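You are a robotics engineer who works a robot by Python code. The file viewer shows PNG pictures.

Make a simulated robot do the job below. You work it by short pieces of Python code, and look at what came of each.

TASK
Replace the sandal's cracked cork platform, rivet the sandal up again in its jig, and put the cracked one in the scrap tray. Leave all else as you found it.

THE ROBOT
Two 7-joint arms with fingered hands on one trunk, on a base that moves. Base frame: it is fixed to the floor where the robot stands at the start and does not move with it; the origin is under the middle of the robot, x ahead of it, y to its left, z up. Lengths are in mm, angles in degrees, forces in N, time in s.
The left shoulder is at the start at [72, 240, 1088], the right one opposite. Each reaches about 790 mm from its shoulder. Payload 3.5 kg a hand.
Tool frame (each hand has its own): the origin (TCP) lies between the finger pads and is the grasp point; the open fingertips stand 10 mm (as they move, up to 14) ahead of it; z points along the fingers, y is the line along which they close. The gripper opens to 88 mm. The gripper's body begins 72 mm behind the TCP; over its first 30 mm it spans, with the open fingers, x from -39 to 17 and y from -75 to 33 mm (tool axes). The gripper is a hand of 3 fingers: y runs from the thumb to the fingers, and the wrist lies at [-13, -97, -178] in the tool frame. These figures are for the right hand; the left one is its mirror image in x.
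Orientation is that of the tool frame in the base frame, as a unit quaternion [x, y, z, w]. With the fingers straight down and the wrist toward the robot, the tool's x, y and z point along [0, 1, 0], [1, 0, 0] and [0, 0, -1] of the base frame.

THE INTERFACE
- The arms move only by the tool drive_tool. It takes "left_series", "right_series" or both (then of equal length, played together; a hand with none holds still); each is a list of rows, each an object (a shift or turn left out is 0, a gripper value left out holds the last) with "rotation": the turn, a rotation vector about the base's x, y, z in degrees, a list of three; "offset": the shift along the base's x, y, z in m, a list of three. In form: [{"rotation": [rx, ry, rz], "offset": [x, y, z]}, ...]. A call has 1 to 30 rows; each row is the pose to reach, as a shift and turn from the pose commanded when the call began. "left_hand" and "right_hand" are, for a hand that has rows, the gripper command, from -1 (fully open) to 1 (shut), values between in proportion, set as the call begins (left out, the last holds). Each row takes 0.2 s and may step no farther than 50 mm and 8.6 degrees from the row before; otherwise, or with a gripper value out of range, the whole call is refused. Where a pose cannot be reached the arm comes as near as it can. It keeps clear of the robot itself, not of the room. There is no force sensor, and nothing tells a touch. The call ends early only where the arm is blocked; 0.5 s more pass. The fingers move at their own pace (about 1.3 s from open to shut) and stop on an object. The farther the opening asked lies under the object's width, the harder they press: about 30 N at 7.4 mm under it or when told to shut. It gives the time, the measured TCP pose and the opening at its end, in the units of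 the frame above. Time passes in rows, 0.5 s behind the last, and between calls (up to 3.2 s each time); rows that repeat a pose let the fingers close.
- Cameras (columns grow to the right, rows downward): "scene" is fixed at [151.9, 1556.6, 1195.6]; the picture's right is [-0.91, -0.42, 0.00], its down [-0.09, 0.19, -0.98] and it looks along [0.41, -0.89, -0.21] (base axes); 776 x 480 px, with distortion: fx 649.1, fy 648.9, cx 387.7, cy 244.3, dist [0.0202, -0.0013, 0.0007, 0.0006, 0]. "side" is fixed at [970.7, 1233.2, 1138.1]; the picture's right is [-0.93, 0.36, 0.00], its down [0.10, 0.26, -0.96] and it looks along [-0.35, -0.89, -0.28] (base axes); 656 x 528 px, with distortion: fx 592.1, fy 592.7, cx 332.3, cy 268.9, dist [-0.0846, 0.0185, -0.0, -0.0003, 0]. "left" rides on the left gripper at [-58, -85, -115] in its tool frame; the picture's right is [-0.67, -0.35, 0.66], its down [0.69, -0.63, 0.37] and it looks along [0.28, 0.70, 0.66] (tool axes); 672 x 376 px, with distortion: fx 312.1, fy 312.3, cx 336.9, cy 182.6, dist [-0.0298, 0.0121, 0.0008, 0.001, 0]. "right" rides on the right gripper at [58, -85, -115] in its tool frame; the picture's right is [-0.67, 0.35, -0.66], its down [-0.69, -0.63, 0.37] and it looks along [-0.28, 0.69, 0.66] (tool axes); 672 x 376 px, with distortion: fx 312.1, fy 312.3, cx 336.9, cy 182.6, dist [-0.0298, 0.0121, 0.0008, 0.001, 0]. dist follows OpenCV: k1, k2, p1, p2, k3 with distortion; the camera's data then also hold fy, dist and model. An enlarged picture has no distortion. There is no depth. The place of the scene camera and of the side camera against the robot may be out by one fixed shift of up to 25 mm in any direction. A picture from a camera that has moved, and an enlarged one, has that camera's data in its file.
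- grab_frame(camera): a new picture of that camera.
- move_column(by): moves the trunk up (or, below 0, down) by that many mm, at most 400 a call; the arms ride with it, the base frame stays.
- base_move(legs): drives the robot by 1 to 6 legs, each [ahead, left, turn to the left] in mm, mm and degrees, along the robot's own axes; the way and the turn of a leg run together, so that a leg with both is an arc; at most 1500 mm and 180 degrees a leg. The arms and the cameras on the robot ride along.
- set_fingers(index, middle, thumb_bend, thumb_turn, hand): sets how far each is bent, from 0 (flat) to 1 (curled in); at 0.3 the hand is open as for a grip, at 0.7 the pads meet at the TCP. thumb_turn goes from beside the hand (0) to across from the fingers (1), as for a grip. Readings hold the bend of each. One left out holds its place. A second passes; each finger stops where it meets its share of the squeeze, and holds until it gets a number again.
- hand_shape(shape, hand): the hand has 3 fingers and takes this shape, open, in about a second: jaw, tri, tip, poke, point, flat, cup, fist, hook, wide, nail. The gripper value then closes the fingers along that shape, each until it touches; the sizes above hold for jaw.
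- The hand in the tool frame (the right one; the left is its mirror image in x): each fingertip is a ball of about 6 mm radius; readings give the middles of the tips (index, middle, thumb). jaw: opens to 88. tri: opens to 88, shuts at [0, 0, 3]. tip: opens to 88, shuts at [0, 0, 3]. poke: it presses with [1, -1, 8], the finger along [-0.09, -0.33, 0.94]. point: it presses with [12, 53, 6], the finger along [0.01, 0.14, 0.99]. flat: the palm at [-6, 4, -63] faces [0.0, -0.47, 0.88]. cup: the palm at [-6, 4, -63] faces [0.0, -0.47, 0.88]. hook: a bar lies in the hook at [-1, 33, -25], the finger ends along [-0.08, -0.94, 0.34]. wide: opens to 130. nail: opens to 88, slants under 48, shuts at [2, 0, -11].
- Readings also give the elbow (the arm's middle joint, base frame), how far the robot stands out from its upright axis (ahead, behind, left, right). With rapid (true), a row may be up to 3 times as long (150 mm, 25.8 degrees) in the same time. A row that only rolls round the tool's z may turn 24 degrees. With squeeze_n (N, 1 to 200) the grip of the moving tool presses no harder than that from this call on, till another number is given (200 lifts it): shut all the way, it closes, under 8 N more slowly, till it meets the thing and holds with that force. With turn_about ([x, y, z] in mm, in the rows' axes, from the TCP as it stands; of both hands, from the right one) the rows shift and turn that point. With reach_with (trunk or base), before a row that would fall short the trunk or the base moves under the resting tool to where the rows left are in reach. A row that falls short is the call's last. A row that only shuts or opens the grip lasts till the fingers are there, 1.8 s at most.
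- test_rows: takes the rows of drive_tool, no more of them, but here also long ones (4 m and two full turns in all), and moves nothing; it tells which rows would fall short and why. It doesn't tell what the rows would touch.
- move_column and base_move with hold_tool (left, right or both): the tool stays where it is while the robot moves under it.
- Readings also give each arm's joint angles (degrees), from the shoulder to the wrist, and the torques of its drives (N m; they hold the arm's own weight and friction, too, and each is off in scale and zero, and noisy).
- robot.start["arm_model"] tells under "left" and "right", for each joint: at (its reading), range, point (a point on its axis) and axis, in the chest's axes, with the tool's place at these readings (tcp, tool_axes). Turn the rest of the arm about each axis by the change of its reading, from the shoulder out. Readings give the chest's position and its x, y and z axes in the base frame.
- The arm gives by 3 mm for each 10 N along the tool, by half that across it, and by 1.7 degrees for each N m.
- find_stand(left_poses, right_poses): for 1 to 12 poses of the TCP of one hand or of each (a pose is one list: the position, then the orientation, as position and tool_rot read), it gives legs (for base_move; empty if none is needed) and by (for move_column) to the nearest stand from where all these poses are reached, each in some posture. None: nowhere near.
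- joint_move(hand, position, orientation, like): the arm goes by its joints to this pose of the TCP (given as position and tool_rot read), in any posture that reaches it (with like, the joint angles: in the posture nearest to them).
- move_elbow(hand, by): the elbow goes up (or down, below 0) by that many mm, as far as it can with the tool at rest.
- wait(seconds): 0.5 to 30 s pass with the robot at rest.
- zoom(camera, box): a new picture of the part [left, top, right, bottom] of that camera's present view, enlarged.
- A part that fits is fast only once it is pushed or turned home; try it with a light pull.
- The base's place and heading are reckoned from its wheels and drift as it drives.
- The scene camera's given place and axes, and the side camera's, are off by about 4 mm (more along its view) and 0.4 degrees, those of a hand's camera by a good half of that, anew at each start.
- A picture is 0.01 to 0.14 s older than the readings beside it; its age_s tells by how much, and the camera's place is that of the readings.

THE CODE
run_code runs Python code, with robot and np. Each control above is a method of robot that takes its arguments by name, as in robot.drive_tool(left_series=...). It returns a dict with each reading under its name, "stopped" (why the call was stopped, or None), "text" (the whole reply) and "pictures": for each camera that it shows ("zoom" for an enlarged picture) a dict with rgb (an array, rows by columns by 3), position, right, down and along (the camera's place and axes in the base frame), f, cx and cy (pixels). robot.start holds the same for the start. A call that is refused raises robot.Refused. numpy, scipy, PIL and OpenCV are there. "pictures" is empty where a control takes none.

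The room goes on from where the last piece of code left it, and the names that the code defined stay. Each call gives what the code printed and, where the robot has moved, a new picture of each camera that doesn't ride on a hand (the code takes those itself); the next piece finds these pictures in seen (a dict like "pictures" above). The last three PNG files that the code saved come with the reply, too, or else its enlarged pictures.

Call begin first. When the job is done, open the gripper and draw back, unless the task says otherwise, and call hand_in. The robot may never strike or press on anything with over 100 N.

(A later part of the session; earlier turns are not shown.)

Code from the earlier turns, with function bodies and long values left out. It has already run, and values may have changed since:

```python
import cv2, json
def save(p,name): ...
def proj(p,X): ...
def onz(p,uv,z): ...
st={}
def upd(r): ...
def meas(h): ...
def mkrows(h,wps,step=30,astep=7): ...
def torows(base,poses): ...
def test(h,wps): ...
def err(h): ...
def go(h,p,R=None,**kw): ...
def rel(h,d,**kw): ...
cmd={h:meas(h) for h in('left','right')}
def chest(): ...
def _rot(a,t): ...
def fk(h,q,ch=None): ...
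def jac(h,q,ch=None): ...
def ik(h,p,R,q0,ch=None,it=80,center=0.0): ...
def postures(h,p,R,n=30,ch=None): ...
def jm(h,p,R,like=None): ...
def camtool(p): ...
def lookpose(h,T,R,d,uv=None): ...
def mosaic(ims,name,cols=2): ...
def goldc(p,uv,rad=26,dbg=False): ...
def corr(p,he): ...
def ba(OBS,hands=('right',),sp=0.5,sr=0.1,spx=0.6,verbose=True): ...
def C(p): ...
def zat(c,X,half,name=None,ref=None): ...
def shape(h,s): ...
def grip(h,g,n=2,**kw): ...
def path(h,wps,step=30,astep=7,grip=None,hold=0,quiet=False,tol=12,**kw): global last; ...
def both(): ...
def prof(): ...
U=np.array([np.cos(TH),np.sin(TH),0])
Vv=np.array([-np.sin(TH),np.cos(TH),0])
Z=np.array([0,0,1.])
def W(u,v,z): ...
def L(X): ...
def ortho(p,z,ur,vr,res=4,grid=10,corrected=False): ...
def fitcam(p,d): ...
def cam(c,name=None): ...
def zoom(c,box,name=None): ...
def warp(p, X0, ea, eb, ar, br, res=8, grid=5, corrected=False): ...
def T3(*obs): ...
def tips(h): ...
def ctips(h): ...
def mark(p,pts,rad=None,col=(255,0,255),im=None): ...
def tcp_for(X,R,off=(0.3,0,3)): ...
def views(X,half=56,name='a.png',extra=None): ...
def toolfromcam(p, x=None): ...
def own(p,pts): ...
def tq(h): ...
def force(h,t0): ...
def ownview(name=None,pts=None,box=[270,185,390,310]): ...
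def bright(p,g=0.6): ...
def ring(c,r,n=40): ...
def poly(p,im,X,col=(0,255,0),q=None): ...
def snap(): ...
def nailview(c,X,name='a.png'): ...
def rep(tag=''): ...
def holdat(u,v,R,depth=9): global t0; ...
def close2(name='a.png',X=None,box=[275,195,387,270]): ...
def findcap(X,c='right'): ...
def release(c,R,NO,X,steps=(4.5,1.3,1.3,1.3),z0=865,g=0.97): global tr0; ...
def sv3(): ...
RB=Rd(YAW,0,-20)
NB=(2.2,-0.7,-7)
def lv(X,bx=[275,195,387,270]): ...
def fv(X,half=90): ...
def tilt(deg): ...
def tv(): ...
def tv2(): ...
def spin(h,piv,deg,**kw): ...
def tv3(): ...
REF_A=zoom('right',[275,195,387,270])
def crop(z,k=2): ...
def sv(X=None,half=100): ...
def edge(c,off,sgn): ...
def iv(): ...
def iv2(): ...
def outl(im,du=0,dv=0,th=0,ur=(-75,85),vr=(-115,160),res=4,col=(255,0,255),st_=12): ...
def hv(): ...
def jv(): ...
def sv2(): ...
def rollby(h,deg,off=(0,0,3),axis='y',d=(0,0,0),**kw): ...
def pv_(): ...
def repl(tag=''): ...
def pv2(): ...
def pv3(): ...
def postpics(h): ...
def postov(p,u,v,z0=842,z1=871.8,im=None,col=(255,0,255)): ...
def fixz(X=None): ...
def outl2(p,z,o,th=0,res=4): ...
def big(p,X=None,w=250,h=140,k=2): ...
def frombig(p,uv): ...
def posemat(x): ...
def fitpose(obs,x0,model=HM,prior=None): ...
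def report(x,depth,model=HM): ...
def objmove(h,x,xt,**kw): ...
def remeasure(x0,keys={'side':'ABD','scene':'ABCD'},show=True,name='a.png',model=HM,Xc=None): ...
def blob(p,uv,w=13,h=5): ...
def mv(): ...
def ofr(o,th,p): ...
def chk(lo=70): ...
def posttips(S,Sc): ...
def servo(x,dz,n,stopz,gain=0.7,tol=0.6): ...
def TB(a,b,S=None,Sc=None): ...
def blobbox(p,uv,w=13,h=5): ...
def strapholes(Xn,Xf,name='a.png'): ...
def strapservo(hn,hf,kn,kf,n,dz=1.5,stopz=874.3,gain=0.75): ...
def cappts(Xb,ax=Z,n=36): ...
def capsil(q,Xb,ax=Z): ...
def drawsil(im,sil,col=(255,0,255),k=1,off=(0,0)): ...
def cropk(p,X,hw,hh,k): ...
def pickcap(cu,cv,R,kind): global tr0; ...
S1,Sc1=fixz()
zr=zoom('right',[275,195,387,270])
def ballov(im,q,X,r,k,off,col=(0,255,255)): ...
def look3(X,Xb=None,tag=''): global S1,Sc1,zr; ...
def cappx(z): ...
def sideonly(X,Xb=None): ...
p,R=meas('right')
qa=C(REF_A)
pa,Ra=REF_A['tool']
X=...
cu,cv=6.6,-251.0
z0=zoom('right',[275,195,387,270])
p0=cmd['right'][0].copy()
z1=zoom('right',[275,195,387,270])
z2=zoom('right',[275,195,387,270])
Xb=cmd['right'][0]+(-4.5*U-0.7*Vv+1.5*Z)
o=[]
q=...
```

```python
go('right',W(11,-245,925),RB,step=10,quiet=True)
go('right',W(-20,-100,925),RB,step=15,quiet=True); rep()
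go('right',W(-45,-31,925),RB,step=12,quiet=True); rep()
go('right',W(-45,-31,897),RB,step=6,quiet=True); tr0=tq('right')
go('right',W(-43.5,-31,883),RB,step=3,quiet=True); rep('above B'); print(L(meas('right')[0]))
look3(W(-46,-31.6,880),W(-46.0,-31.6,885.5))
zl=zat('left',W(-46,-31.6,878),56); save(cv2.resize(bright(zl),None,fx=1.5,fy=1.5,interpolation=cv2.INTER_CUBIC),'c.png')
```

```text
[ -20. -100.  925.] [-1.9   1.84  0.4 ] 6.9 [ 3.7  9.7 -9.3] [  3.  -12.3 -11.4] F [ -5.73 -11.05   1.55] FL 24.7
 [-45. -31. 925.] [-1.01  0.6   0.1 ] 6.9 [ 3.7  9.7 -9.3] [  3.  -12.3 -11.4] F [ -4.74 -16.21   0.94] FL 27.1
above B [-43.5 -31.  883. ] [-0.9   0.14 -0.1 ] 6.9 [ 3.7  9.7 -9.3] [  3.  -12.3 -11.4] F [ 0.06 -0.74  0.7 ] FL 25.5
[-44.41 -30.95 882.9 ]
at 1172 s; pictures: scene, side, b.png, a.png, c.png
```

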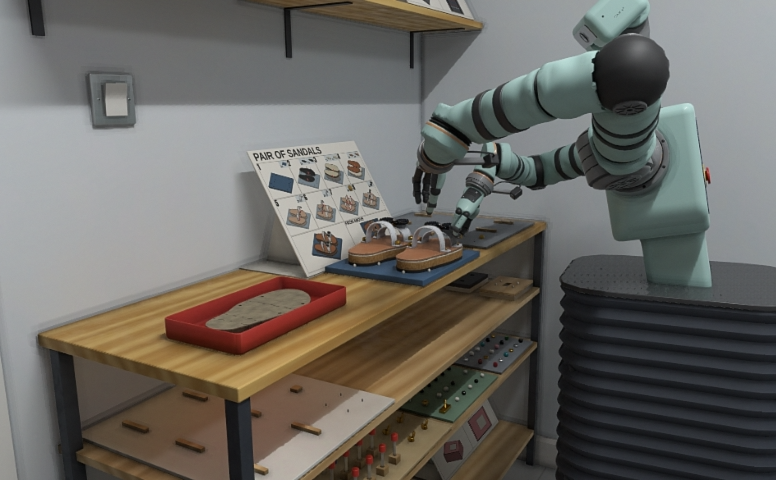

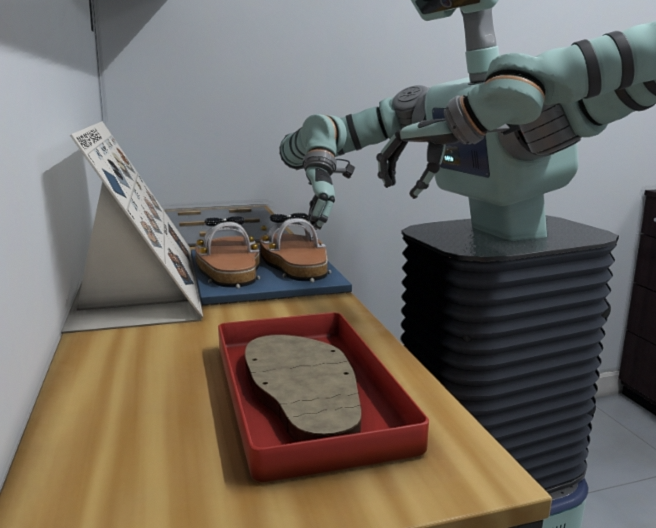

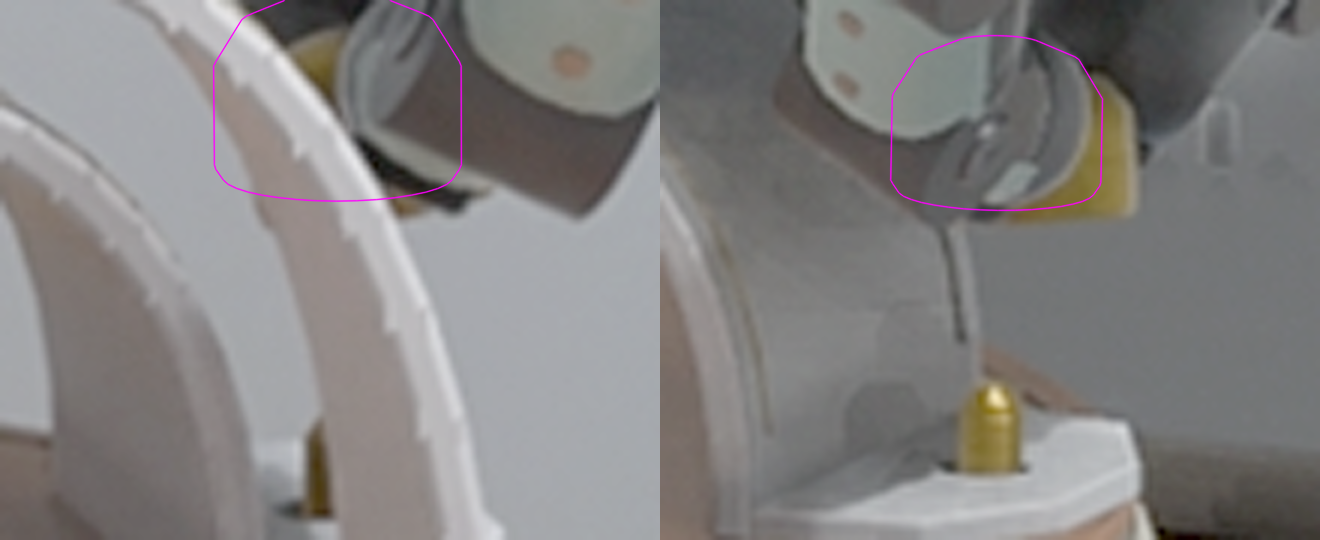

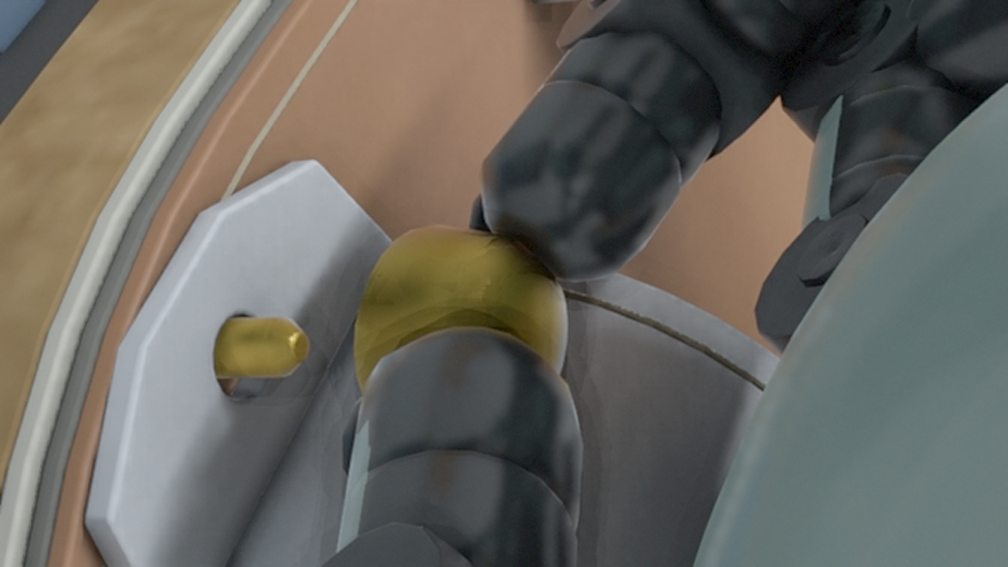

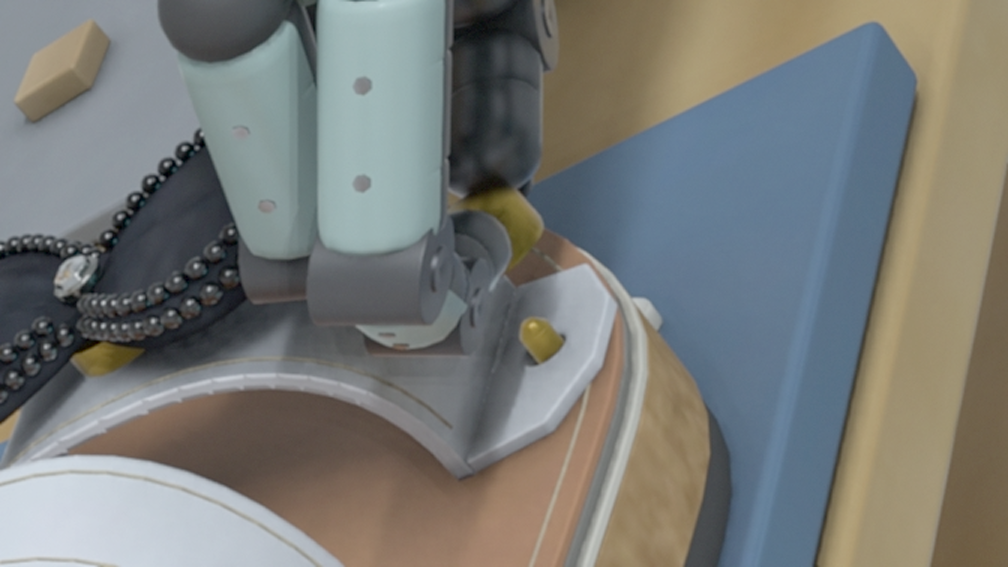

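```python
q=C(zr)
def ovl(q,zimg,Xb,ax,postuv=None):
    im=cv2.resize(bright(zimg),None,fx=1.5,fy=1.5,interpolation=cv2.INTER_CUBIC); drawsil(im,capsil(q,Xb,ax),k=1.5); return im
post=onz(q,(205,230),871.9); print('post',L(post), L(onz(q,(157,231.5),865.4)))
ax=Z+0.2*(0.49*U-0.85*Vv); ax/=np.linalg.norm(ax)
cc=onz(q,(310,220),887.5); Xb=cc-4.3*ax; print('cap bottom',L(Xb),L(Xb)-L(post))
save(ovl(q,zr,Xb,ax),'a.png')
o=[]
Xf=W(-46,-31.6,873)+(Xb-post)
for q_ in (S1,Sc1):
    im,off=cropk(q_,W(-46,-31.6,880),55,45,6); im=bright(im,0.85); drawsil(im,capsil(C(q_),Xf,ax),k=6,off=off); drawsil(im,capsil(C(q_),W(-46,-31.6,867.6)),k=6,off=off,col=(0,255,0)); o.append(im)
mosaic(o,'b.png')
```

```text
post [-43.79 -30.78 871.9 ] [-43.58 -30.67 865.4 ]
cap bottom [-47.57 -32.11 883.28] [-3.77 -1.33 11.38]
at 1172 s; pictures: a.png, b.png
```

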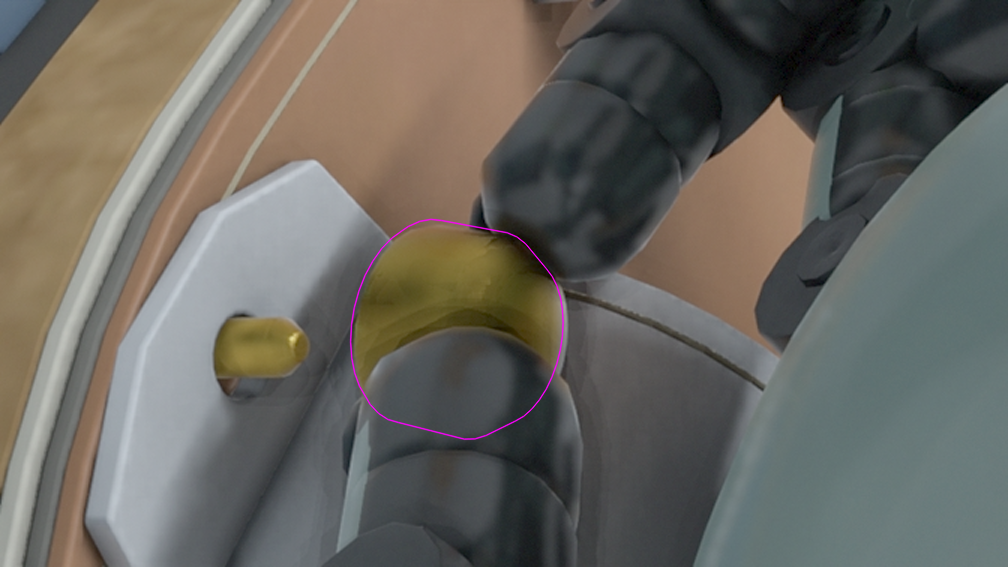

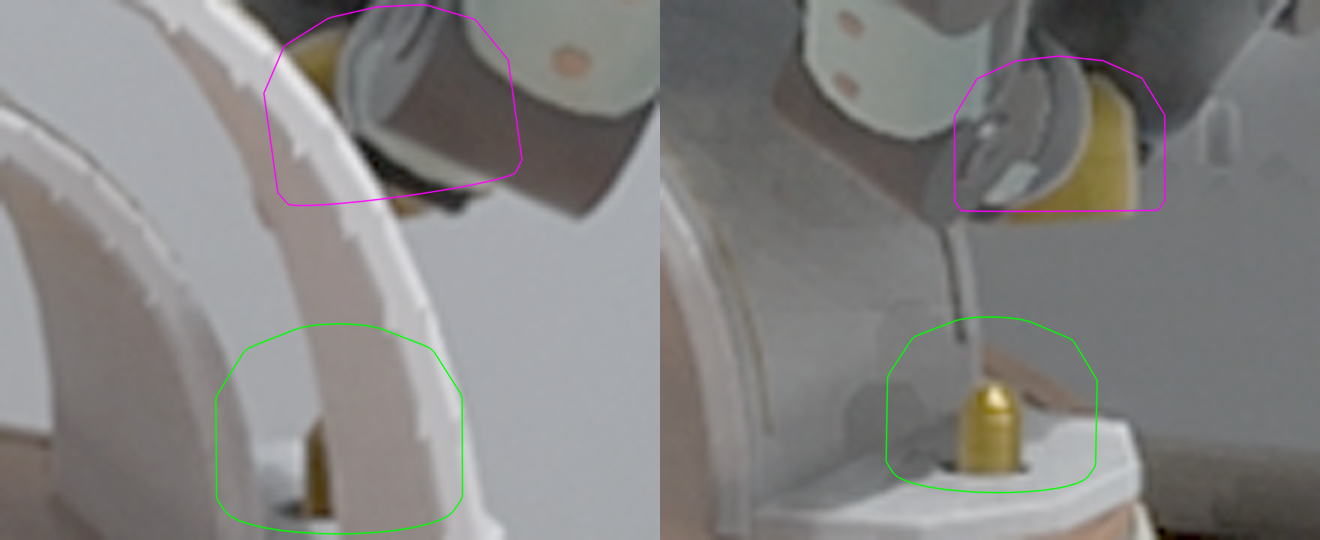

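```python
go('right',W(-41.2,-30.4,876.3),RB,step=1.2,quiet=True); rep(); print(L(meas('right')[0]))
look3(W(-46,-31.6,876))
o=[]
for q_ in (S1,Sc1):
    im,off=cropk(q_,W(-46,-31.6,876),55,45,6); im=bright(im,0.85); drawsil(im,capsil(C(q_),W(-46,-31.6,877),ax),k=6,off=off); o.append(im)
mosaic(o,'b.png')
q=C(zr); post=onz(q,(205,230),871.9)
```

```text
[-41.2 -30.4 876.3] [-0.65 -0.04  0.5 ] 6.9 [ 3.7  9.7 -9.3] [  3.  -12.3 -11.4] F [-0.18 -1.23  0.85] FL 25.8
[-41.84 -30.5  876.8 ]
at 1173 s; pictures: scene, side, a.png, b.png
```

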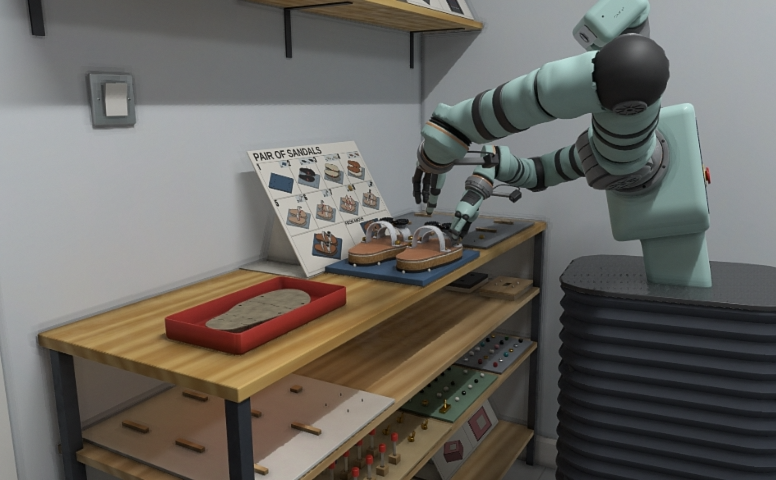

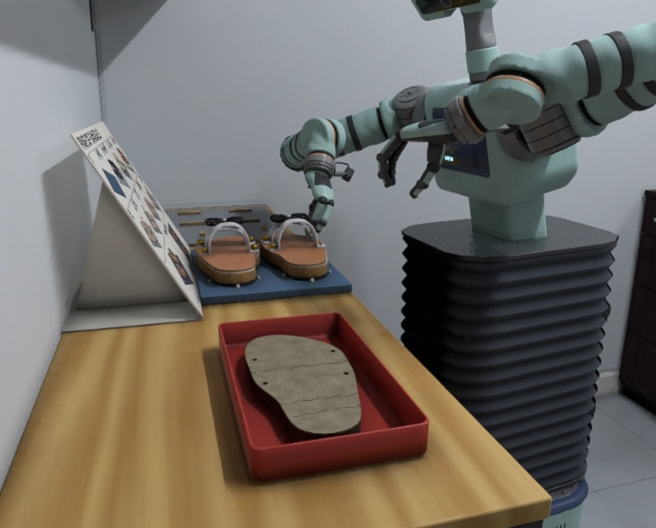

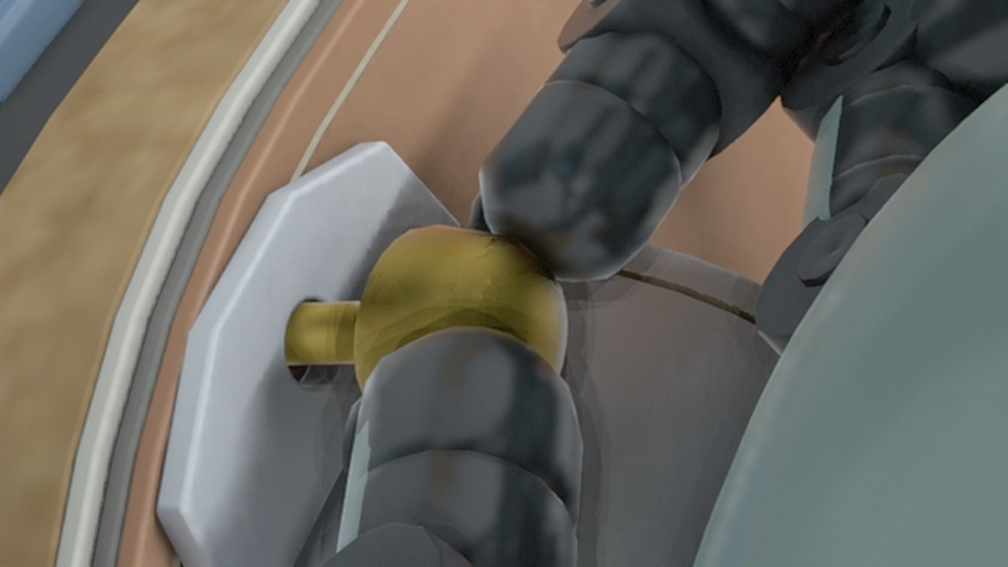

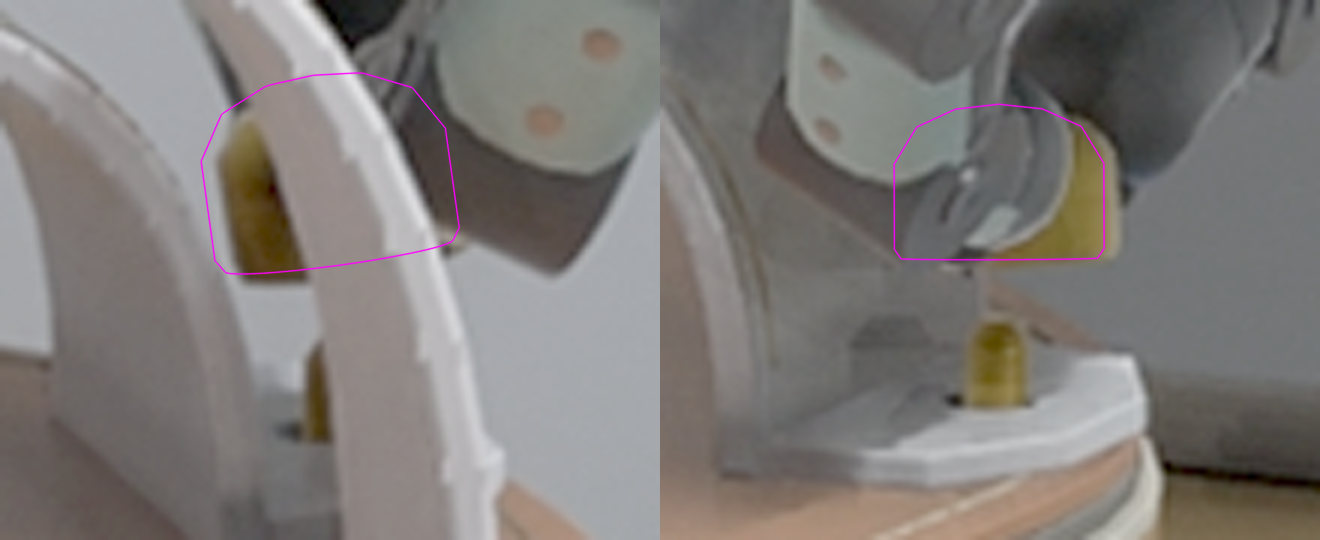

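```python
def both(X,Xb=None,ax=Z):
    o=[]
    for q_ in fixz():
        im,off=cropk(q_,X,37,31,6); im=bright(im,0.85)
        if Xb is not None: drawsil(im,capsil(C(q_),Xb,ax),k=6,off=off)
        o.append(im)
    return o
def steps(u,v,zs,R,X,zb=None,ax=Z):
    rows=[]
    for z in zs:
        go('right',W(u,v,z),R,step=0.7,quiet=True); rep()
        own=bright(zoom('right',[275,195,387,270]))[3:375,100:544]
        Xb=None if zb is None else np.array([X[0],X[1],max(867.6,z+zb)])
        rows.append(np.hstack([own]+both(X,Xb,ax)))
    save(np.vstack(rows),'a.png')
tr0=tq('right')
steps(-40.4,-30.1,(874.3,872.8,871.5),RB,W(-46,-31.6,875),0.5,ax)
```

```text
[-40.4 -30.1 874.3] [-0.97  0.23  0.  ] 6.9 [ 3.7  9.7 -9.3] [  3.  -12.3 -11.4] F [ 0.6   2.42 -0.65] FL 25.9
 [-40.4 -30.1 872.8] [-0.17  0.63  0.6 ] 6.9 [ 3.7  9.7 -9.3] [  3.  -12.3 -11.4] F [ 1.28  2.67 -1.14] FL 25.8
 [-40.4 -30.1 871.5] [1.53 0.03 1.4 ] 6.9 [ 3.7  9.7 -9.3] [  3.  -12.3 -11.4] F [ 0.81  2.66 -0.78] FL 25.6
at 1176 s; pictures: scene, side, a.png
```

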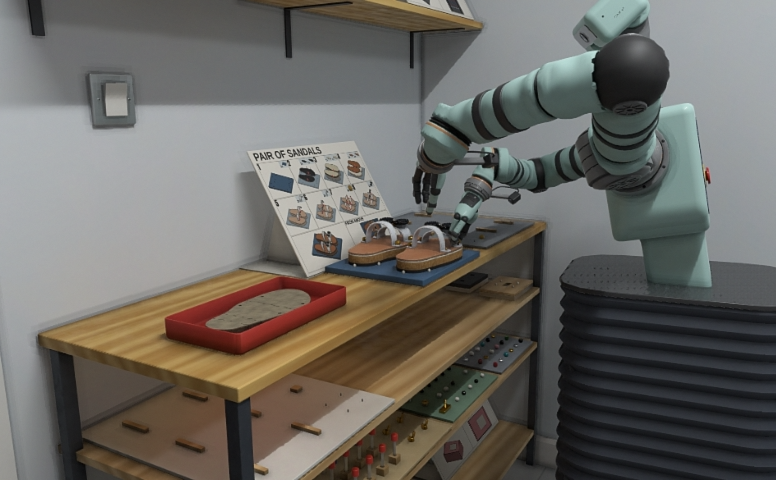

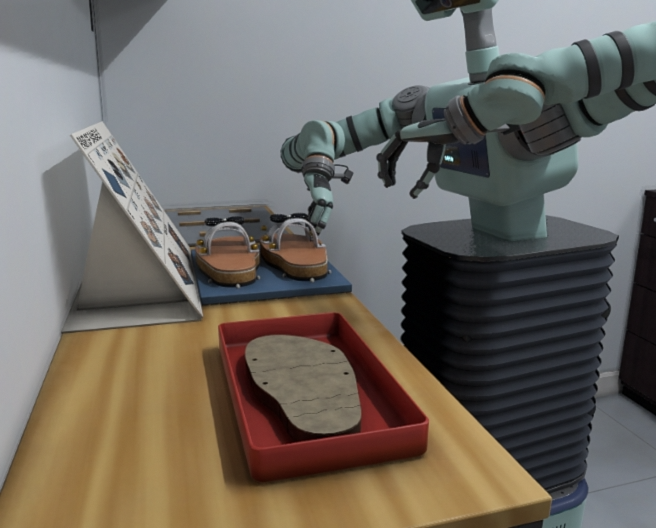

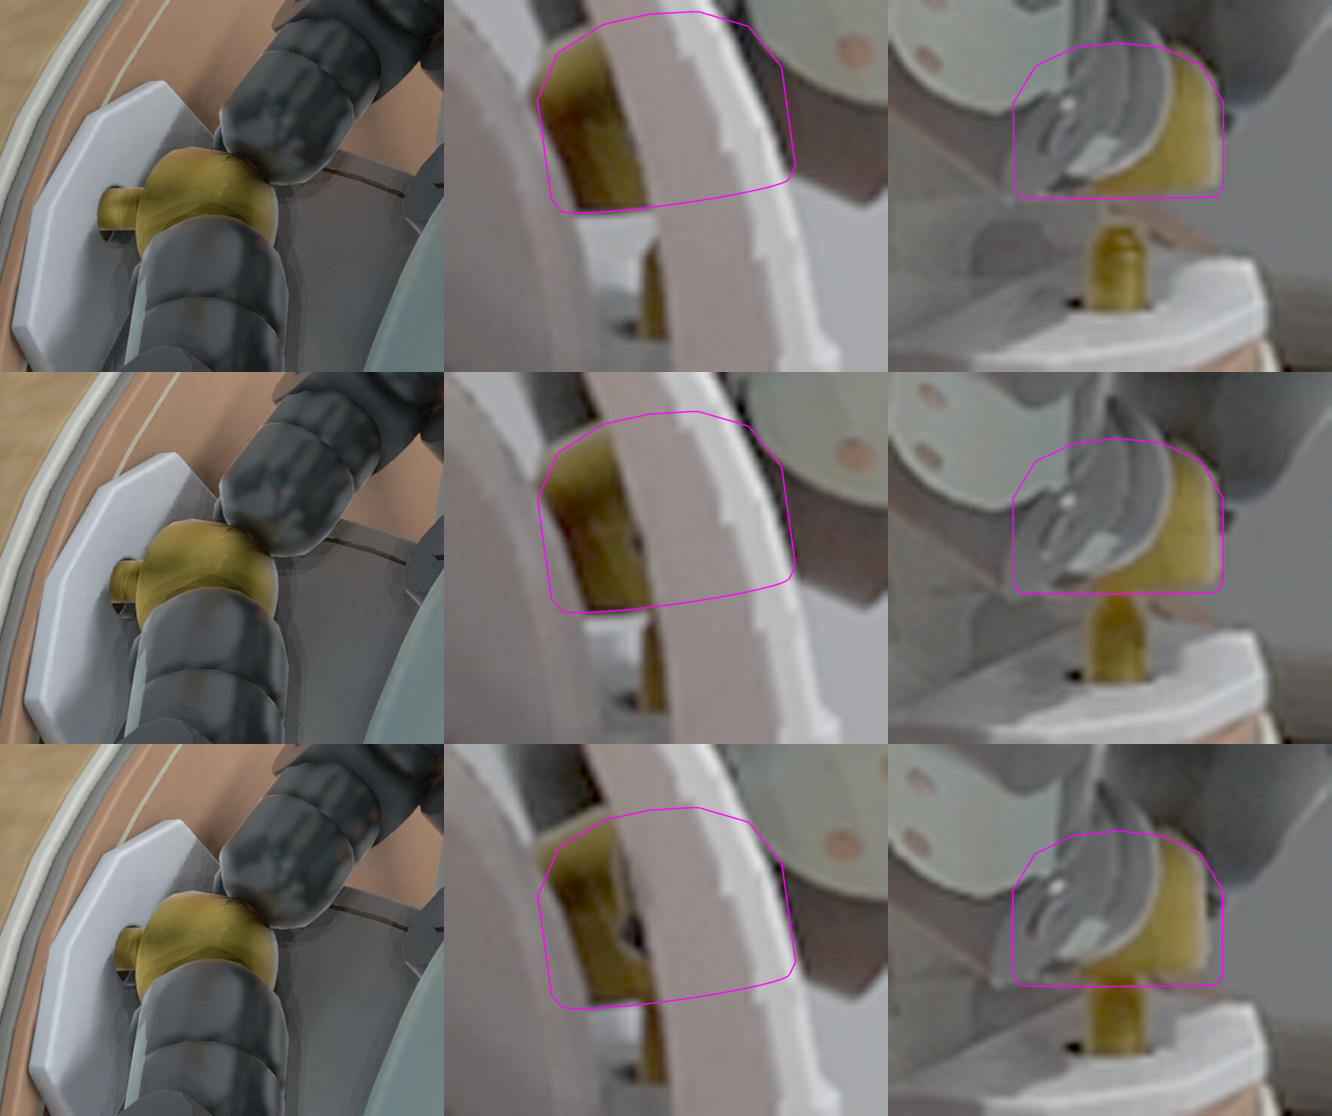

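```python
steps(-41.0,-30.2,(870.4,869.1,867.8),RB,W(-46,-31.6,875),0.8,ax)
```

```text
[-41.  -30.2 870.4] [-0.67  1.48  1.8 ] 6.9 [ 3.7  9.7 -9.3] [  3.  -12.3 -11.4] F [ 1.45  3.19 -0.92] FL 25.9
 [-41.  -30.2 869.1] [-0.27  1.28  0.4 ] 6.9 [ 3.7  9.7 -9.3] [  3.  -12.3 -11.4] F [ 0.61  0.7  -0.23] FL 26.0
 [-41.  -30.2 867.8] [ 0.93  0.48 -0.2 ] 7.3 [ 3.7  9.7 -9.3] [  3.  -12.3 -11.4] F [-0.06  2.56  1.02] FL 26.6
at 1178 s; pictures: scene, side, a.png
```

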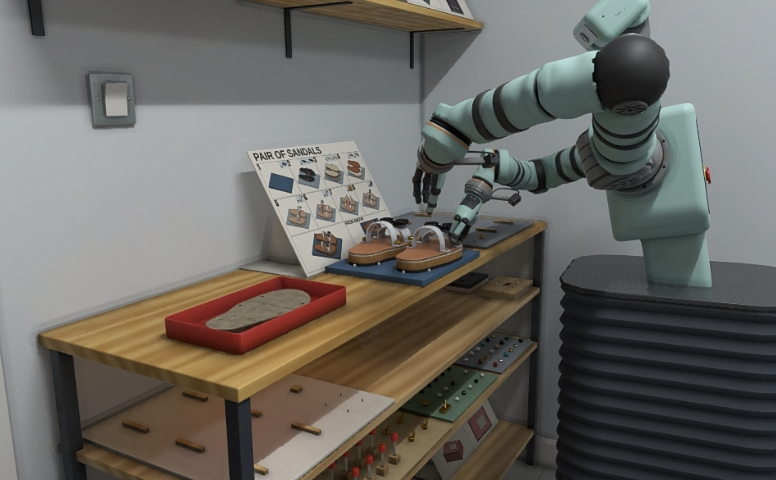

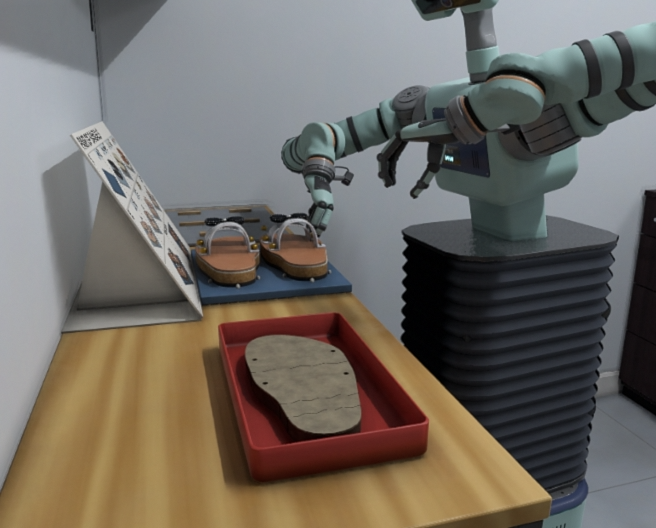

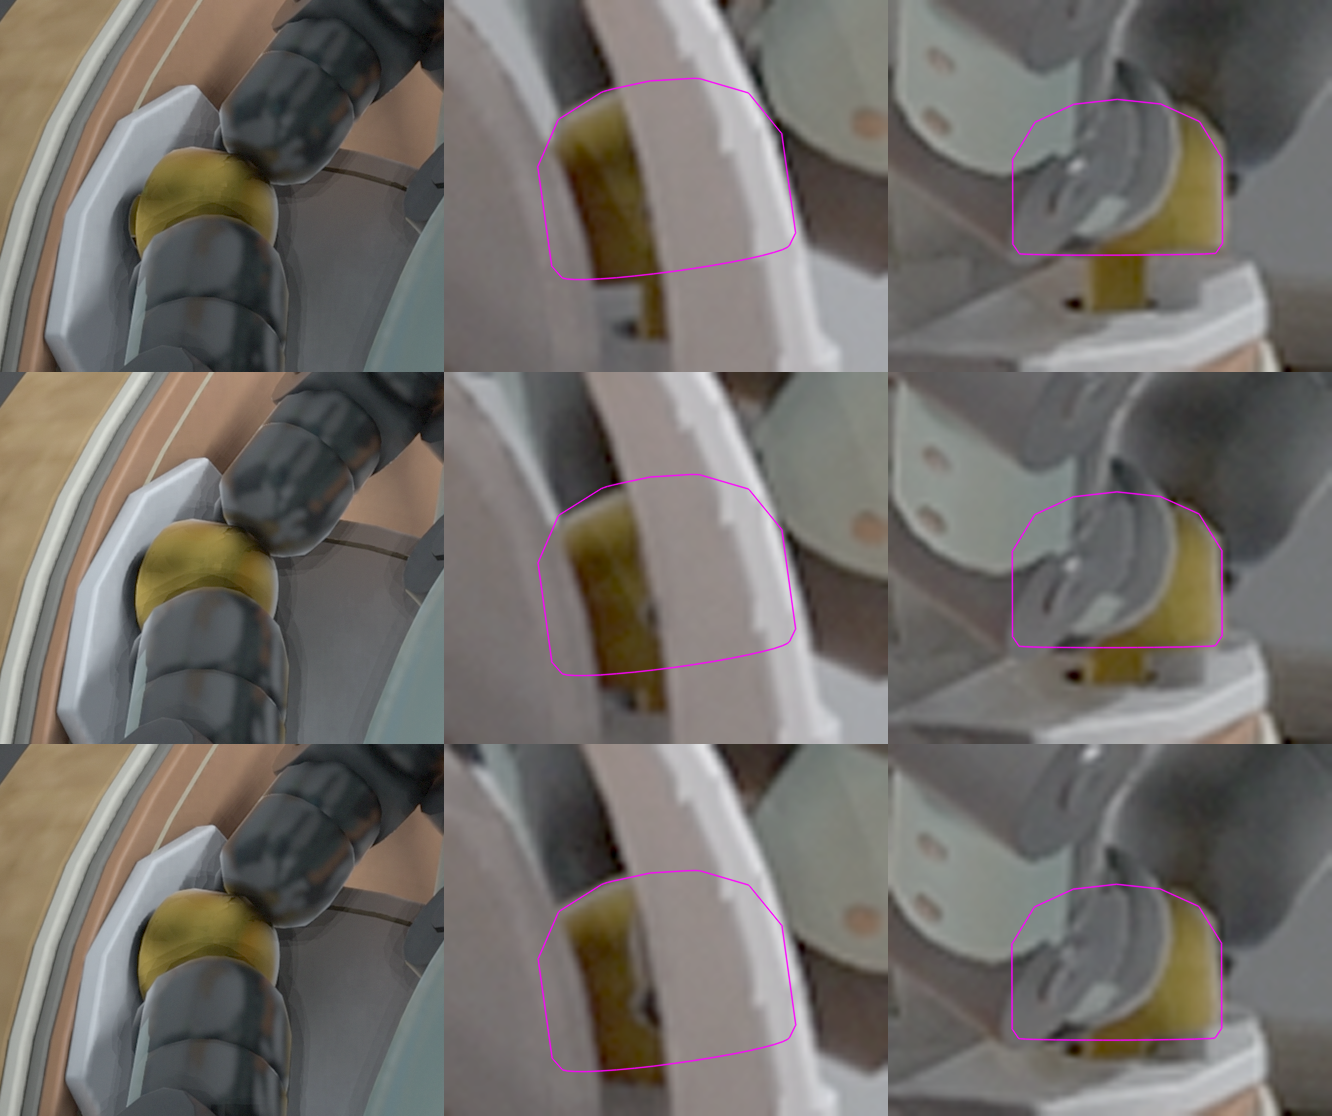

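```python
steps(-41.2,-30.2,(866.5,865.3,864.2),RB,W(-46,-31.6,875),0.8,Z)
```

```text
[-41.2 -30.2 866.5] [0.63 1.06 0.8 ] 7.5 [ 3.7  9.7 -9.3] [  2.  -11.2 -12. ] F [-0.23  2.3   2.43] FL 26.2
 [-41.2 -30.2 865.3] [0.53 0.96 1.5 ] 7.3 [ 3.7  9.7 -9.3] [  2.  -11.2 -12. ] F [-0.23  2.86  1.76] FL 25.7
 [-41.2 -30.2 864.2] [-0.77 -1.04  1.8 ] 8.2 [ 3.7  9.7 -9.3] [  2.  -11.2 -12. ] F [0.57 3.29 3.85] FL 27.7
at 1181 s; pictures: scene, side, a.png
```

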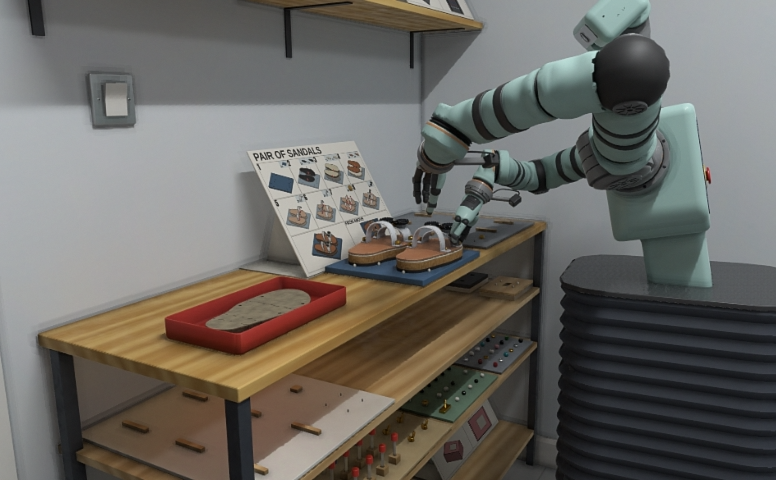

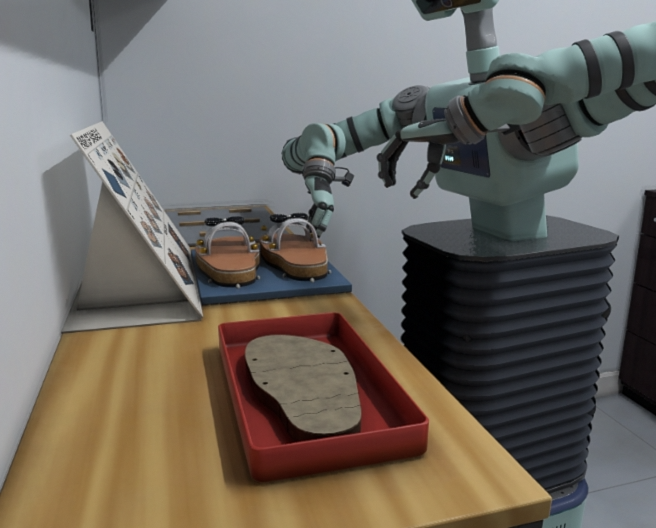

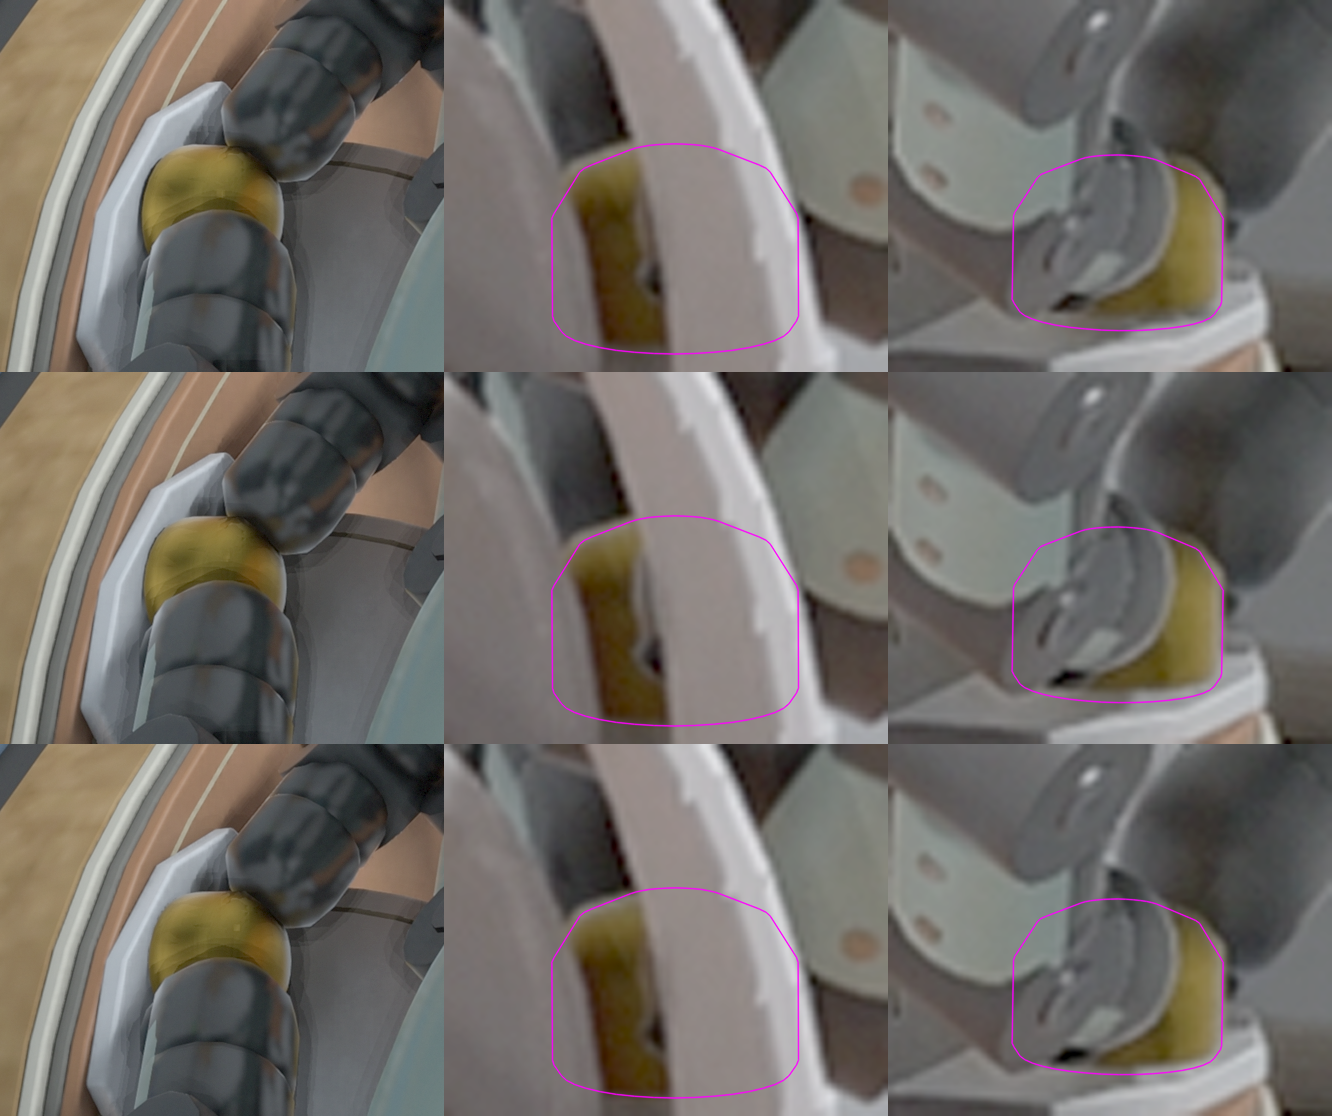

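```python
grip('right',0.64,n=4,squeeze_n=5); rep()
o=[bright(zoom('right',[275,195,387,270]))]
go('right',W(-42,-30.2,874),RB,step=2,quiet=True); rep(); o.append(bright(zoom('right',[275,195,387,270])))
go('right',W(-48,-30.2,900),RB,step=6,quiet=True); rep()
look3(W(-46,-31.6,875))
mosaic(o+[bright(zr)],'a.png')
```

```text
right grip 0.64 w 14.5 [[2.5, 13.4, -10.8], [-7.0, -1.9, -48.4], [2.2, -14.5, -12.2]] [0.72, 1.0, 0.5, 1.0]
 [-41.2 -30.2 864.2] [ 0.43 -0.44  1.8 ] 14.5 [  2.5  13.4 -10.8] [  2.2 -14.5 -12.2] F [ 0.8   1.69 -0.21] FL 26.7
 [-42.  -30.2 874. ] [-0.17 -1.12  0.7 ] 15.4 [ 1.6 13.9 -9.6] [  2.6 -14.9 -11.4] F [-0.46 -0.37  0.21] FL 26.4
 [-48.  -30.2 900. ] [1.2  0.12 1.4 ] 15.9 [ 1.6 13.9 -9.6] [  2.6 -14.9 -11.4] F [-0.48  1.79 -0.4 ] FL 27.4
at 1185 s; pictures: scene, side, b.png, a.png
```

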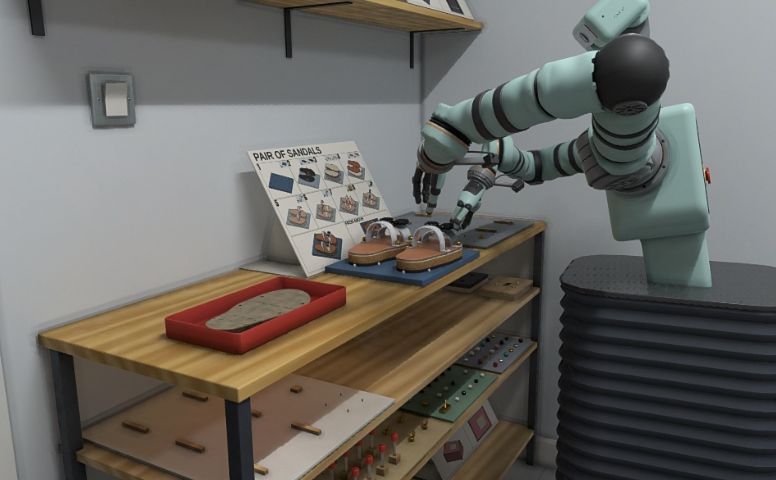

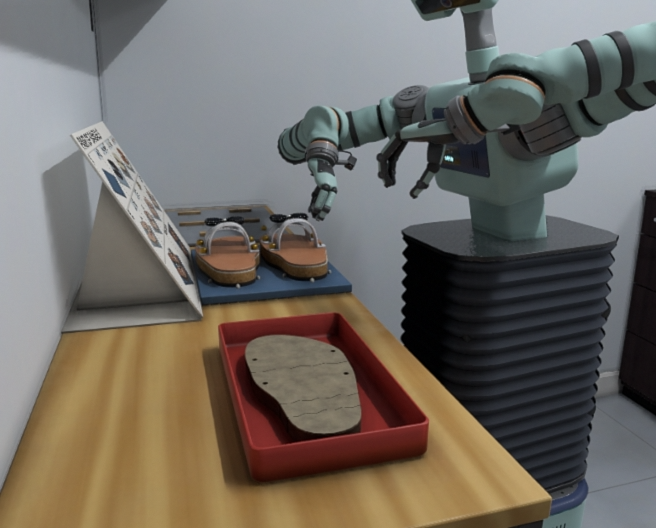

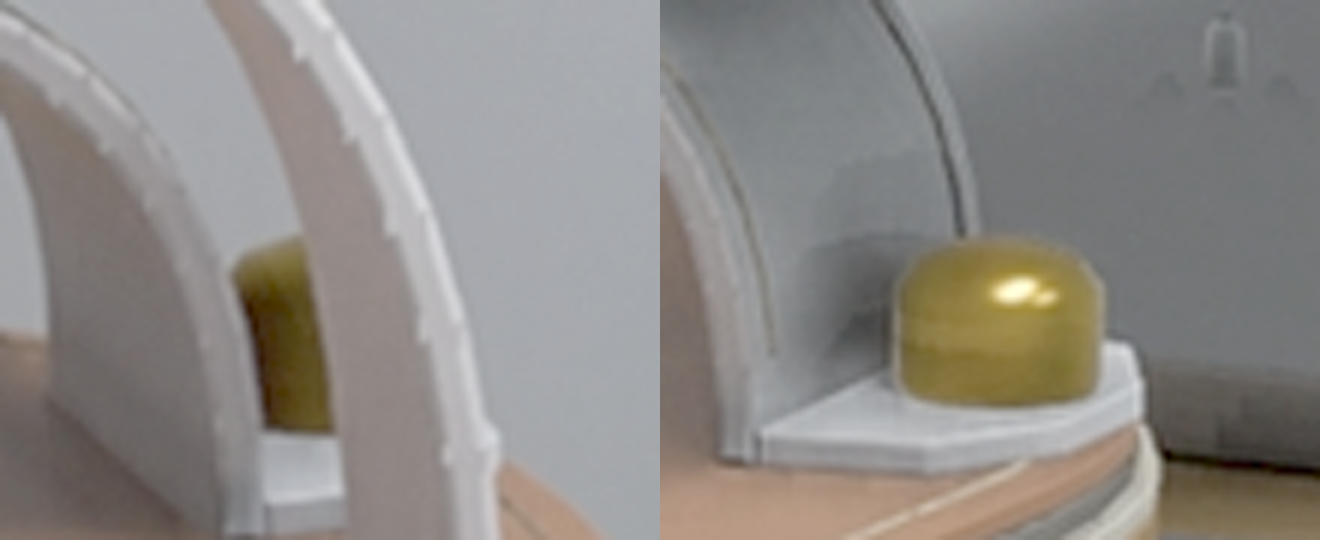

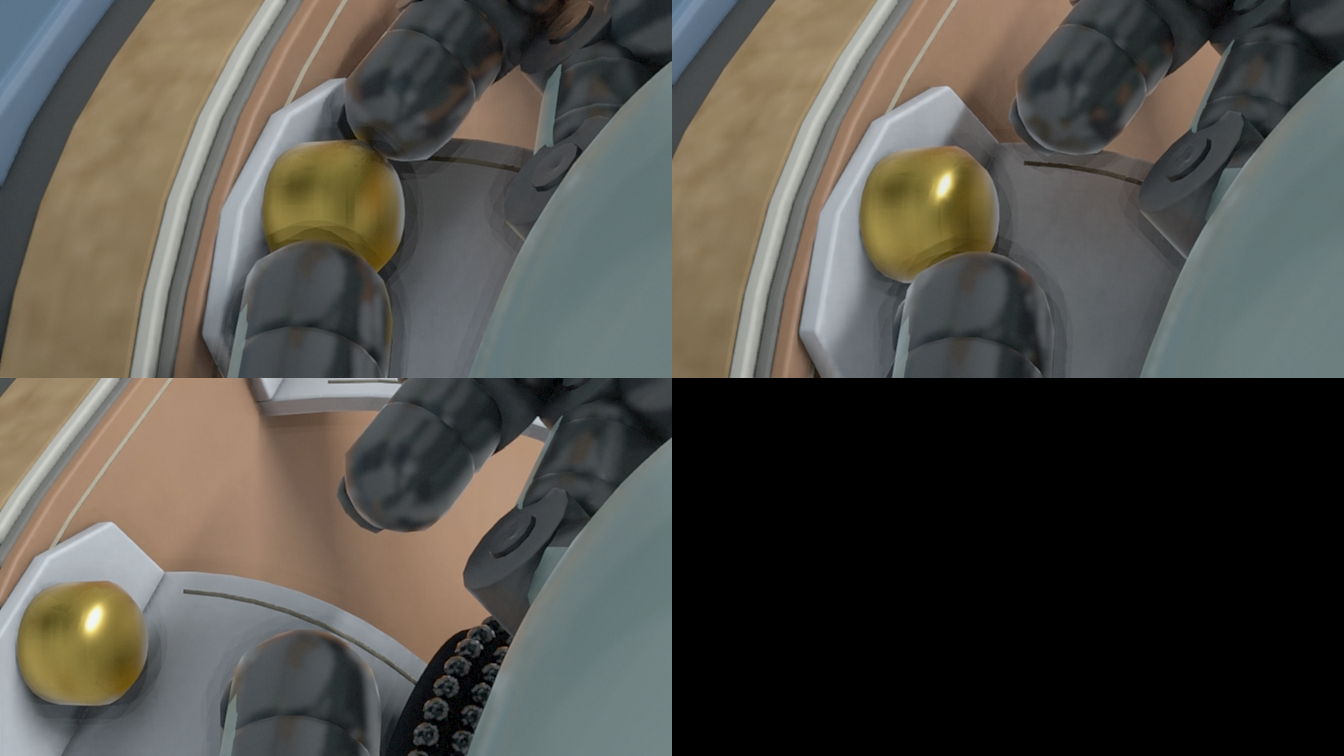

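```python
go('right',W(-50,-30.2,935),RB,step=12,quiet=True)
grip('right',0.6,n=2)
go('right',W(15,-295,935),RB,step=35,quiet=True)
go('right',tcp_for(W(16,-301,856),RB,NB),RB,step=15,quiet=True)
c,rr,a=findcap(W(6.4,-301.2,832.3)); print(c,rr, L(meas('right')[0]),L(cmd['right'][0]))
cu,cv=6.6,-300.7
go('right',tcp_for(W(cu,cv,846.5),RB,NB),RB,step=5,quiet=True); tr0=tq('right')
c2,rr,a2=findcap(W(6.4,-301.2,832.3)); print(c2,rr)
mosaic([bright(a),bright(a2)],'a.png'); print(st['right_joint angles'])
```

```text
right grip 0.6 w 16.4 [[1.8, 15.1, -10.3], [-6.8, -2.2, -39.2], [1.1, -15.9, -11.8]] [0.71, 0.93, 0.5, 1.0]
[   6.46 -300.37  832.3 ] 80.67473342077038 [  21.33 -299.25  851.  ] [  20.46 -300.3   850.17]
[   7.63 -300.36  832.3 ] 80.1490579868456
[32.7, 80.8, -28.6, 116.5, 111.1, -55.2, -44.0]
at 1192 s; pictures: scene, side, a.png
```

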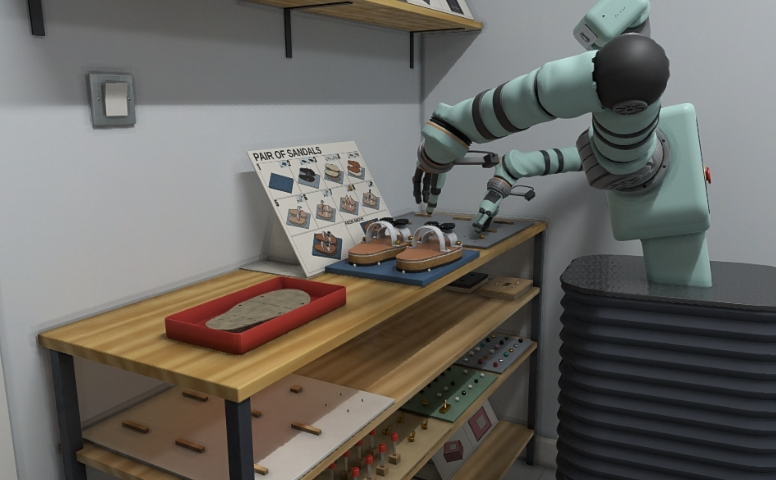

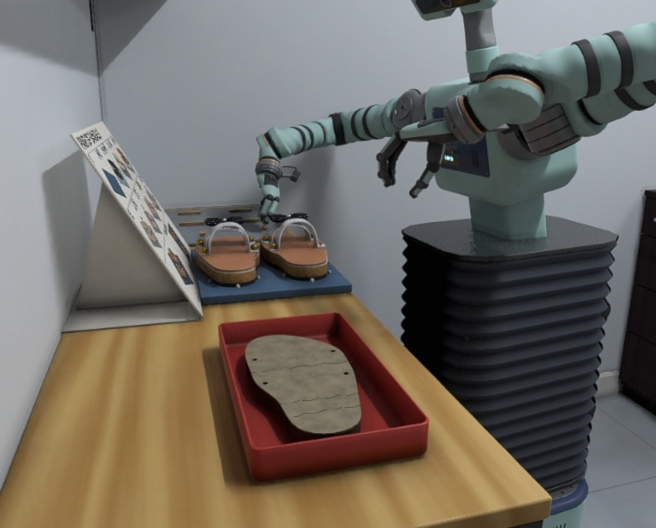

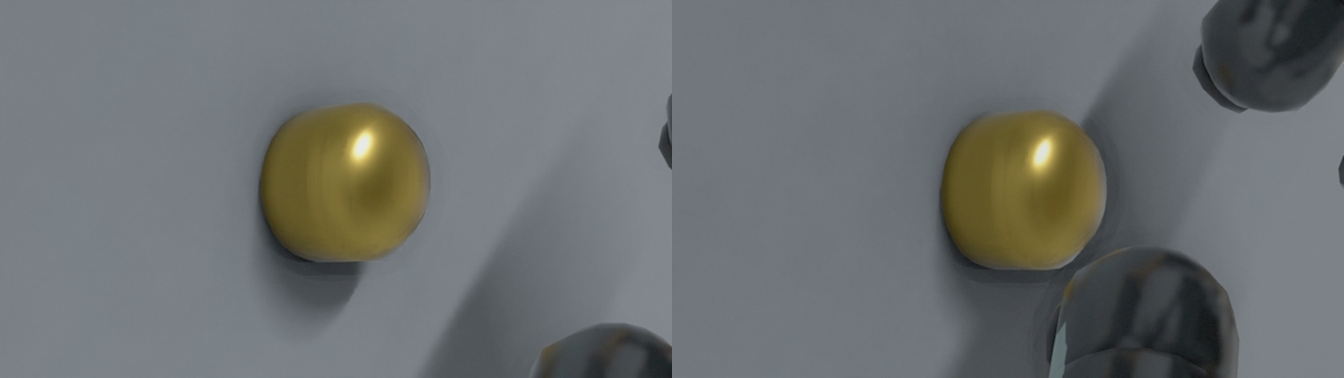

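```python
cu,cv=6.7,-300.6
go('right',tcp_for(W(cu,cv,830.7),RB,NB),RB,step=2.5,quiet=True); rep('down')
z0=zoom('right',[275,195,387,270]); print(cappx(z0)); save(bright(z0),'a.png')
```

```text
down [  11.16 -299.9   824.87] [0.09 0.59 0.23] 16.7 [ 2.3 14.4 -9.9] [  0.4 -16.3 -10.7] F [ 1.67 -0.68  0.82] FL 27.5
(np.int64(257), np.int64(392), np.int64(140))
at 1194 s; pictures: scene, side, a.png
```

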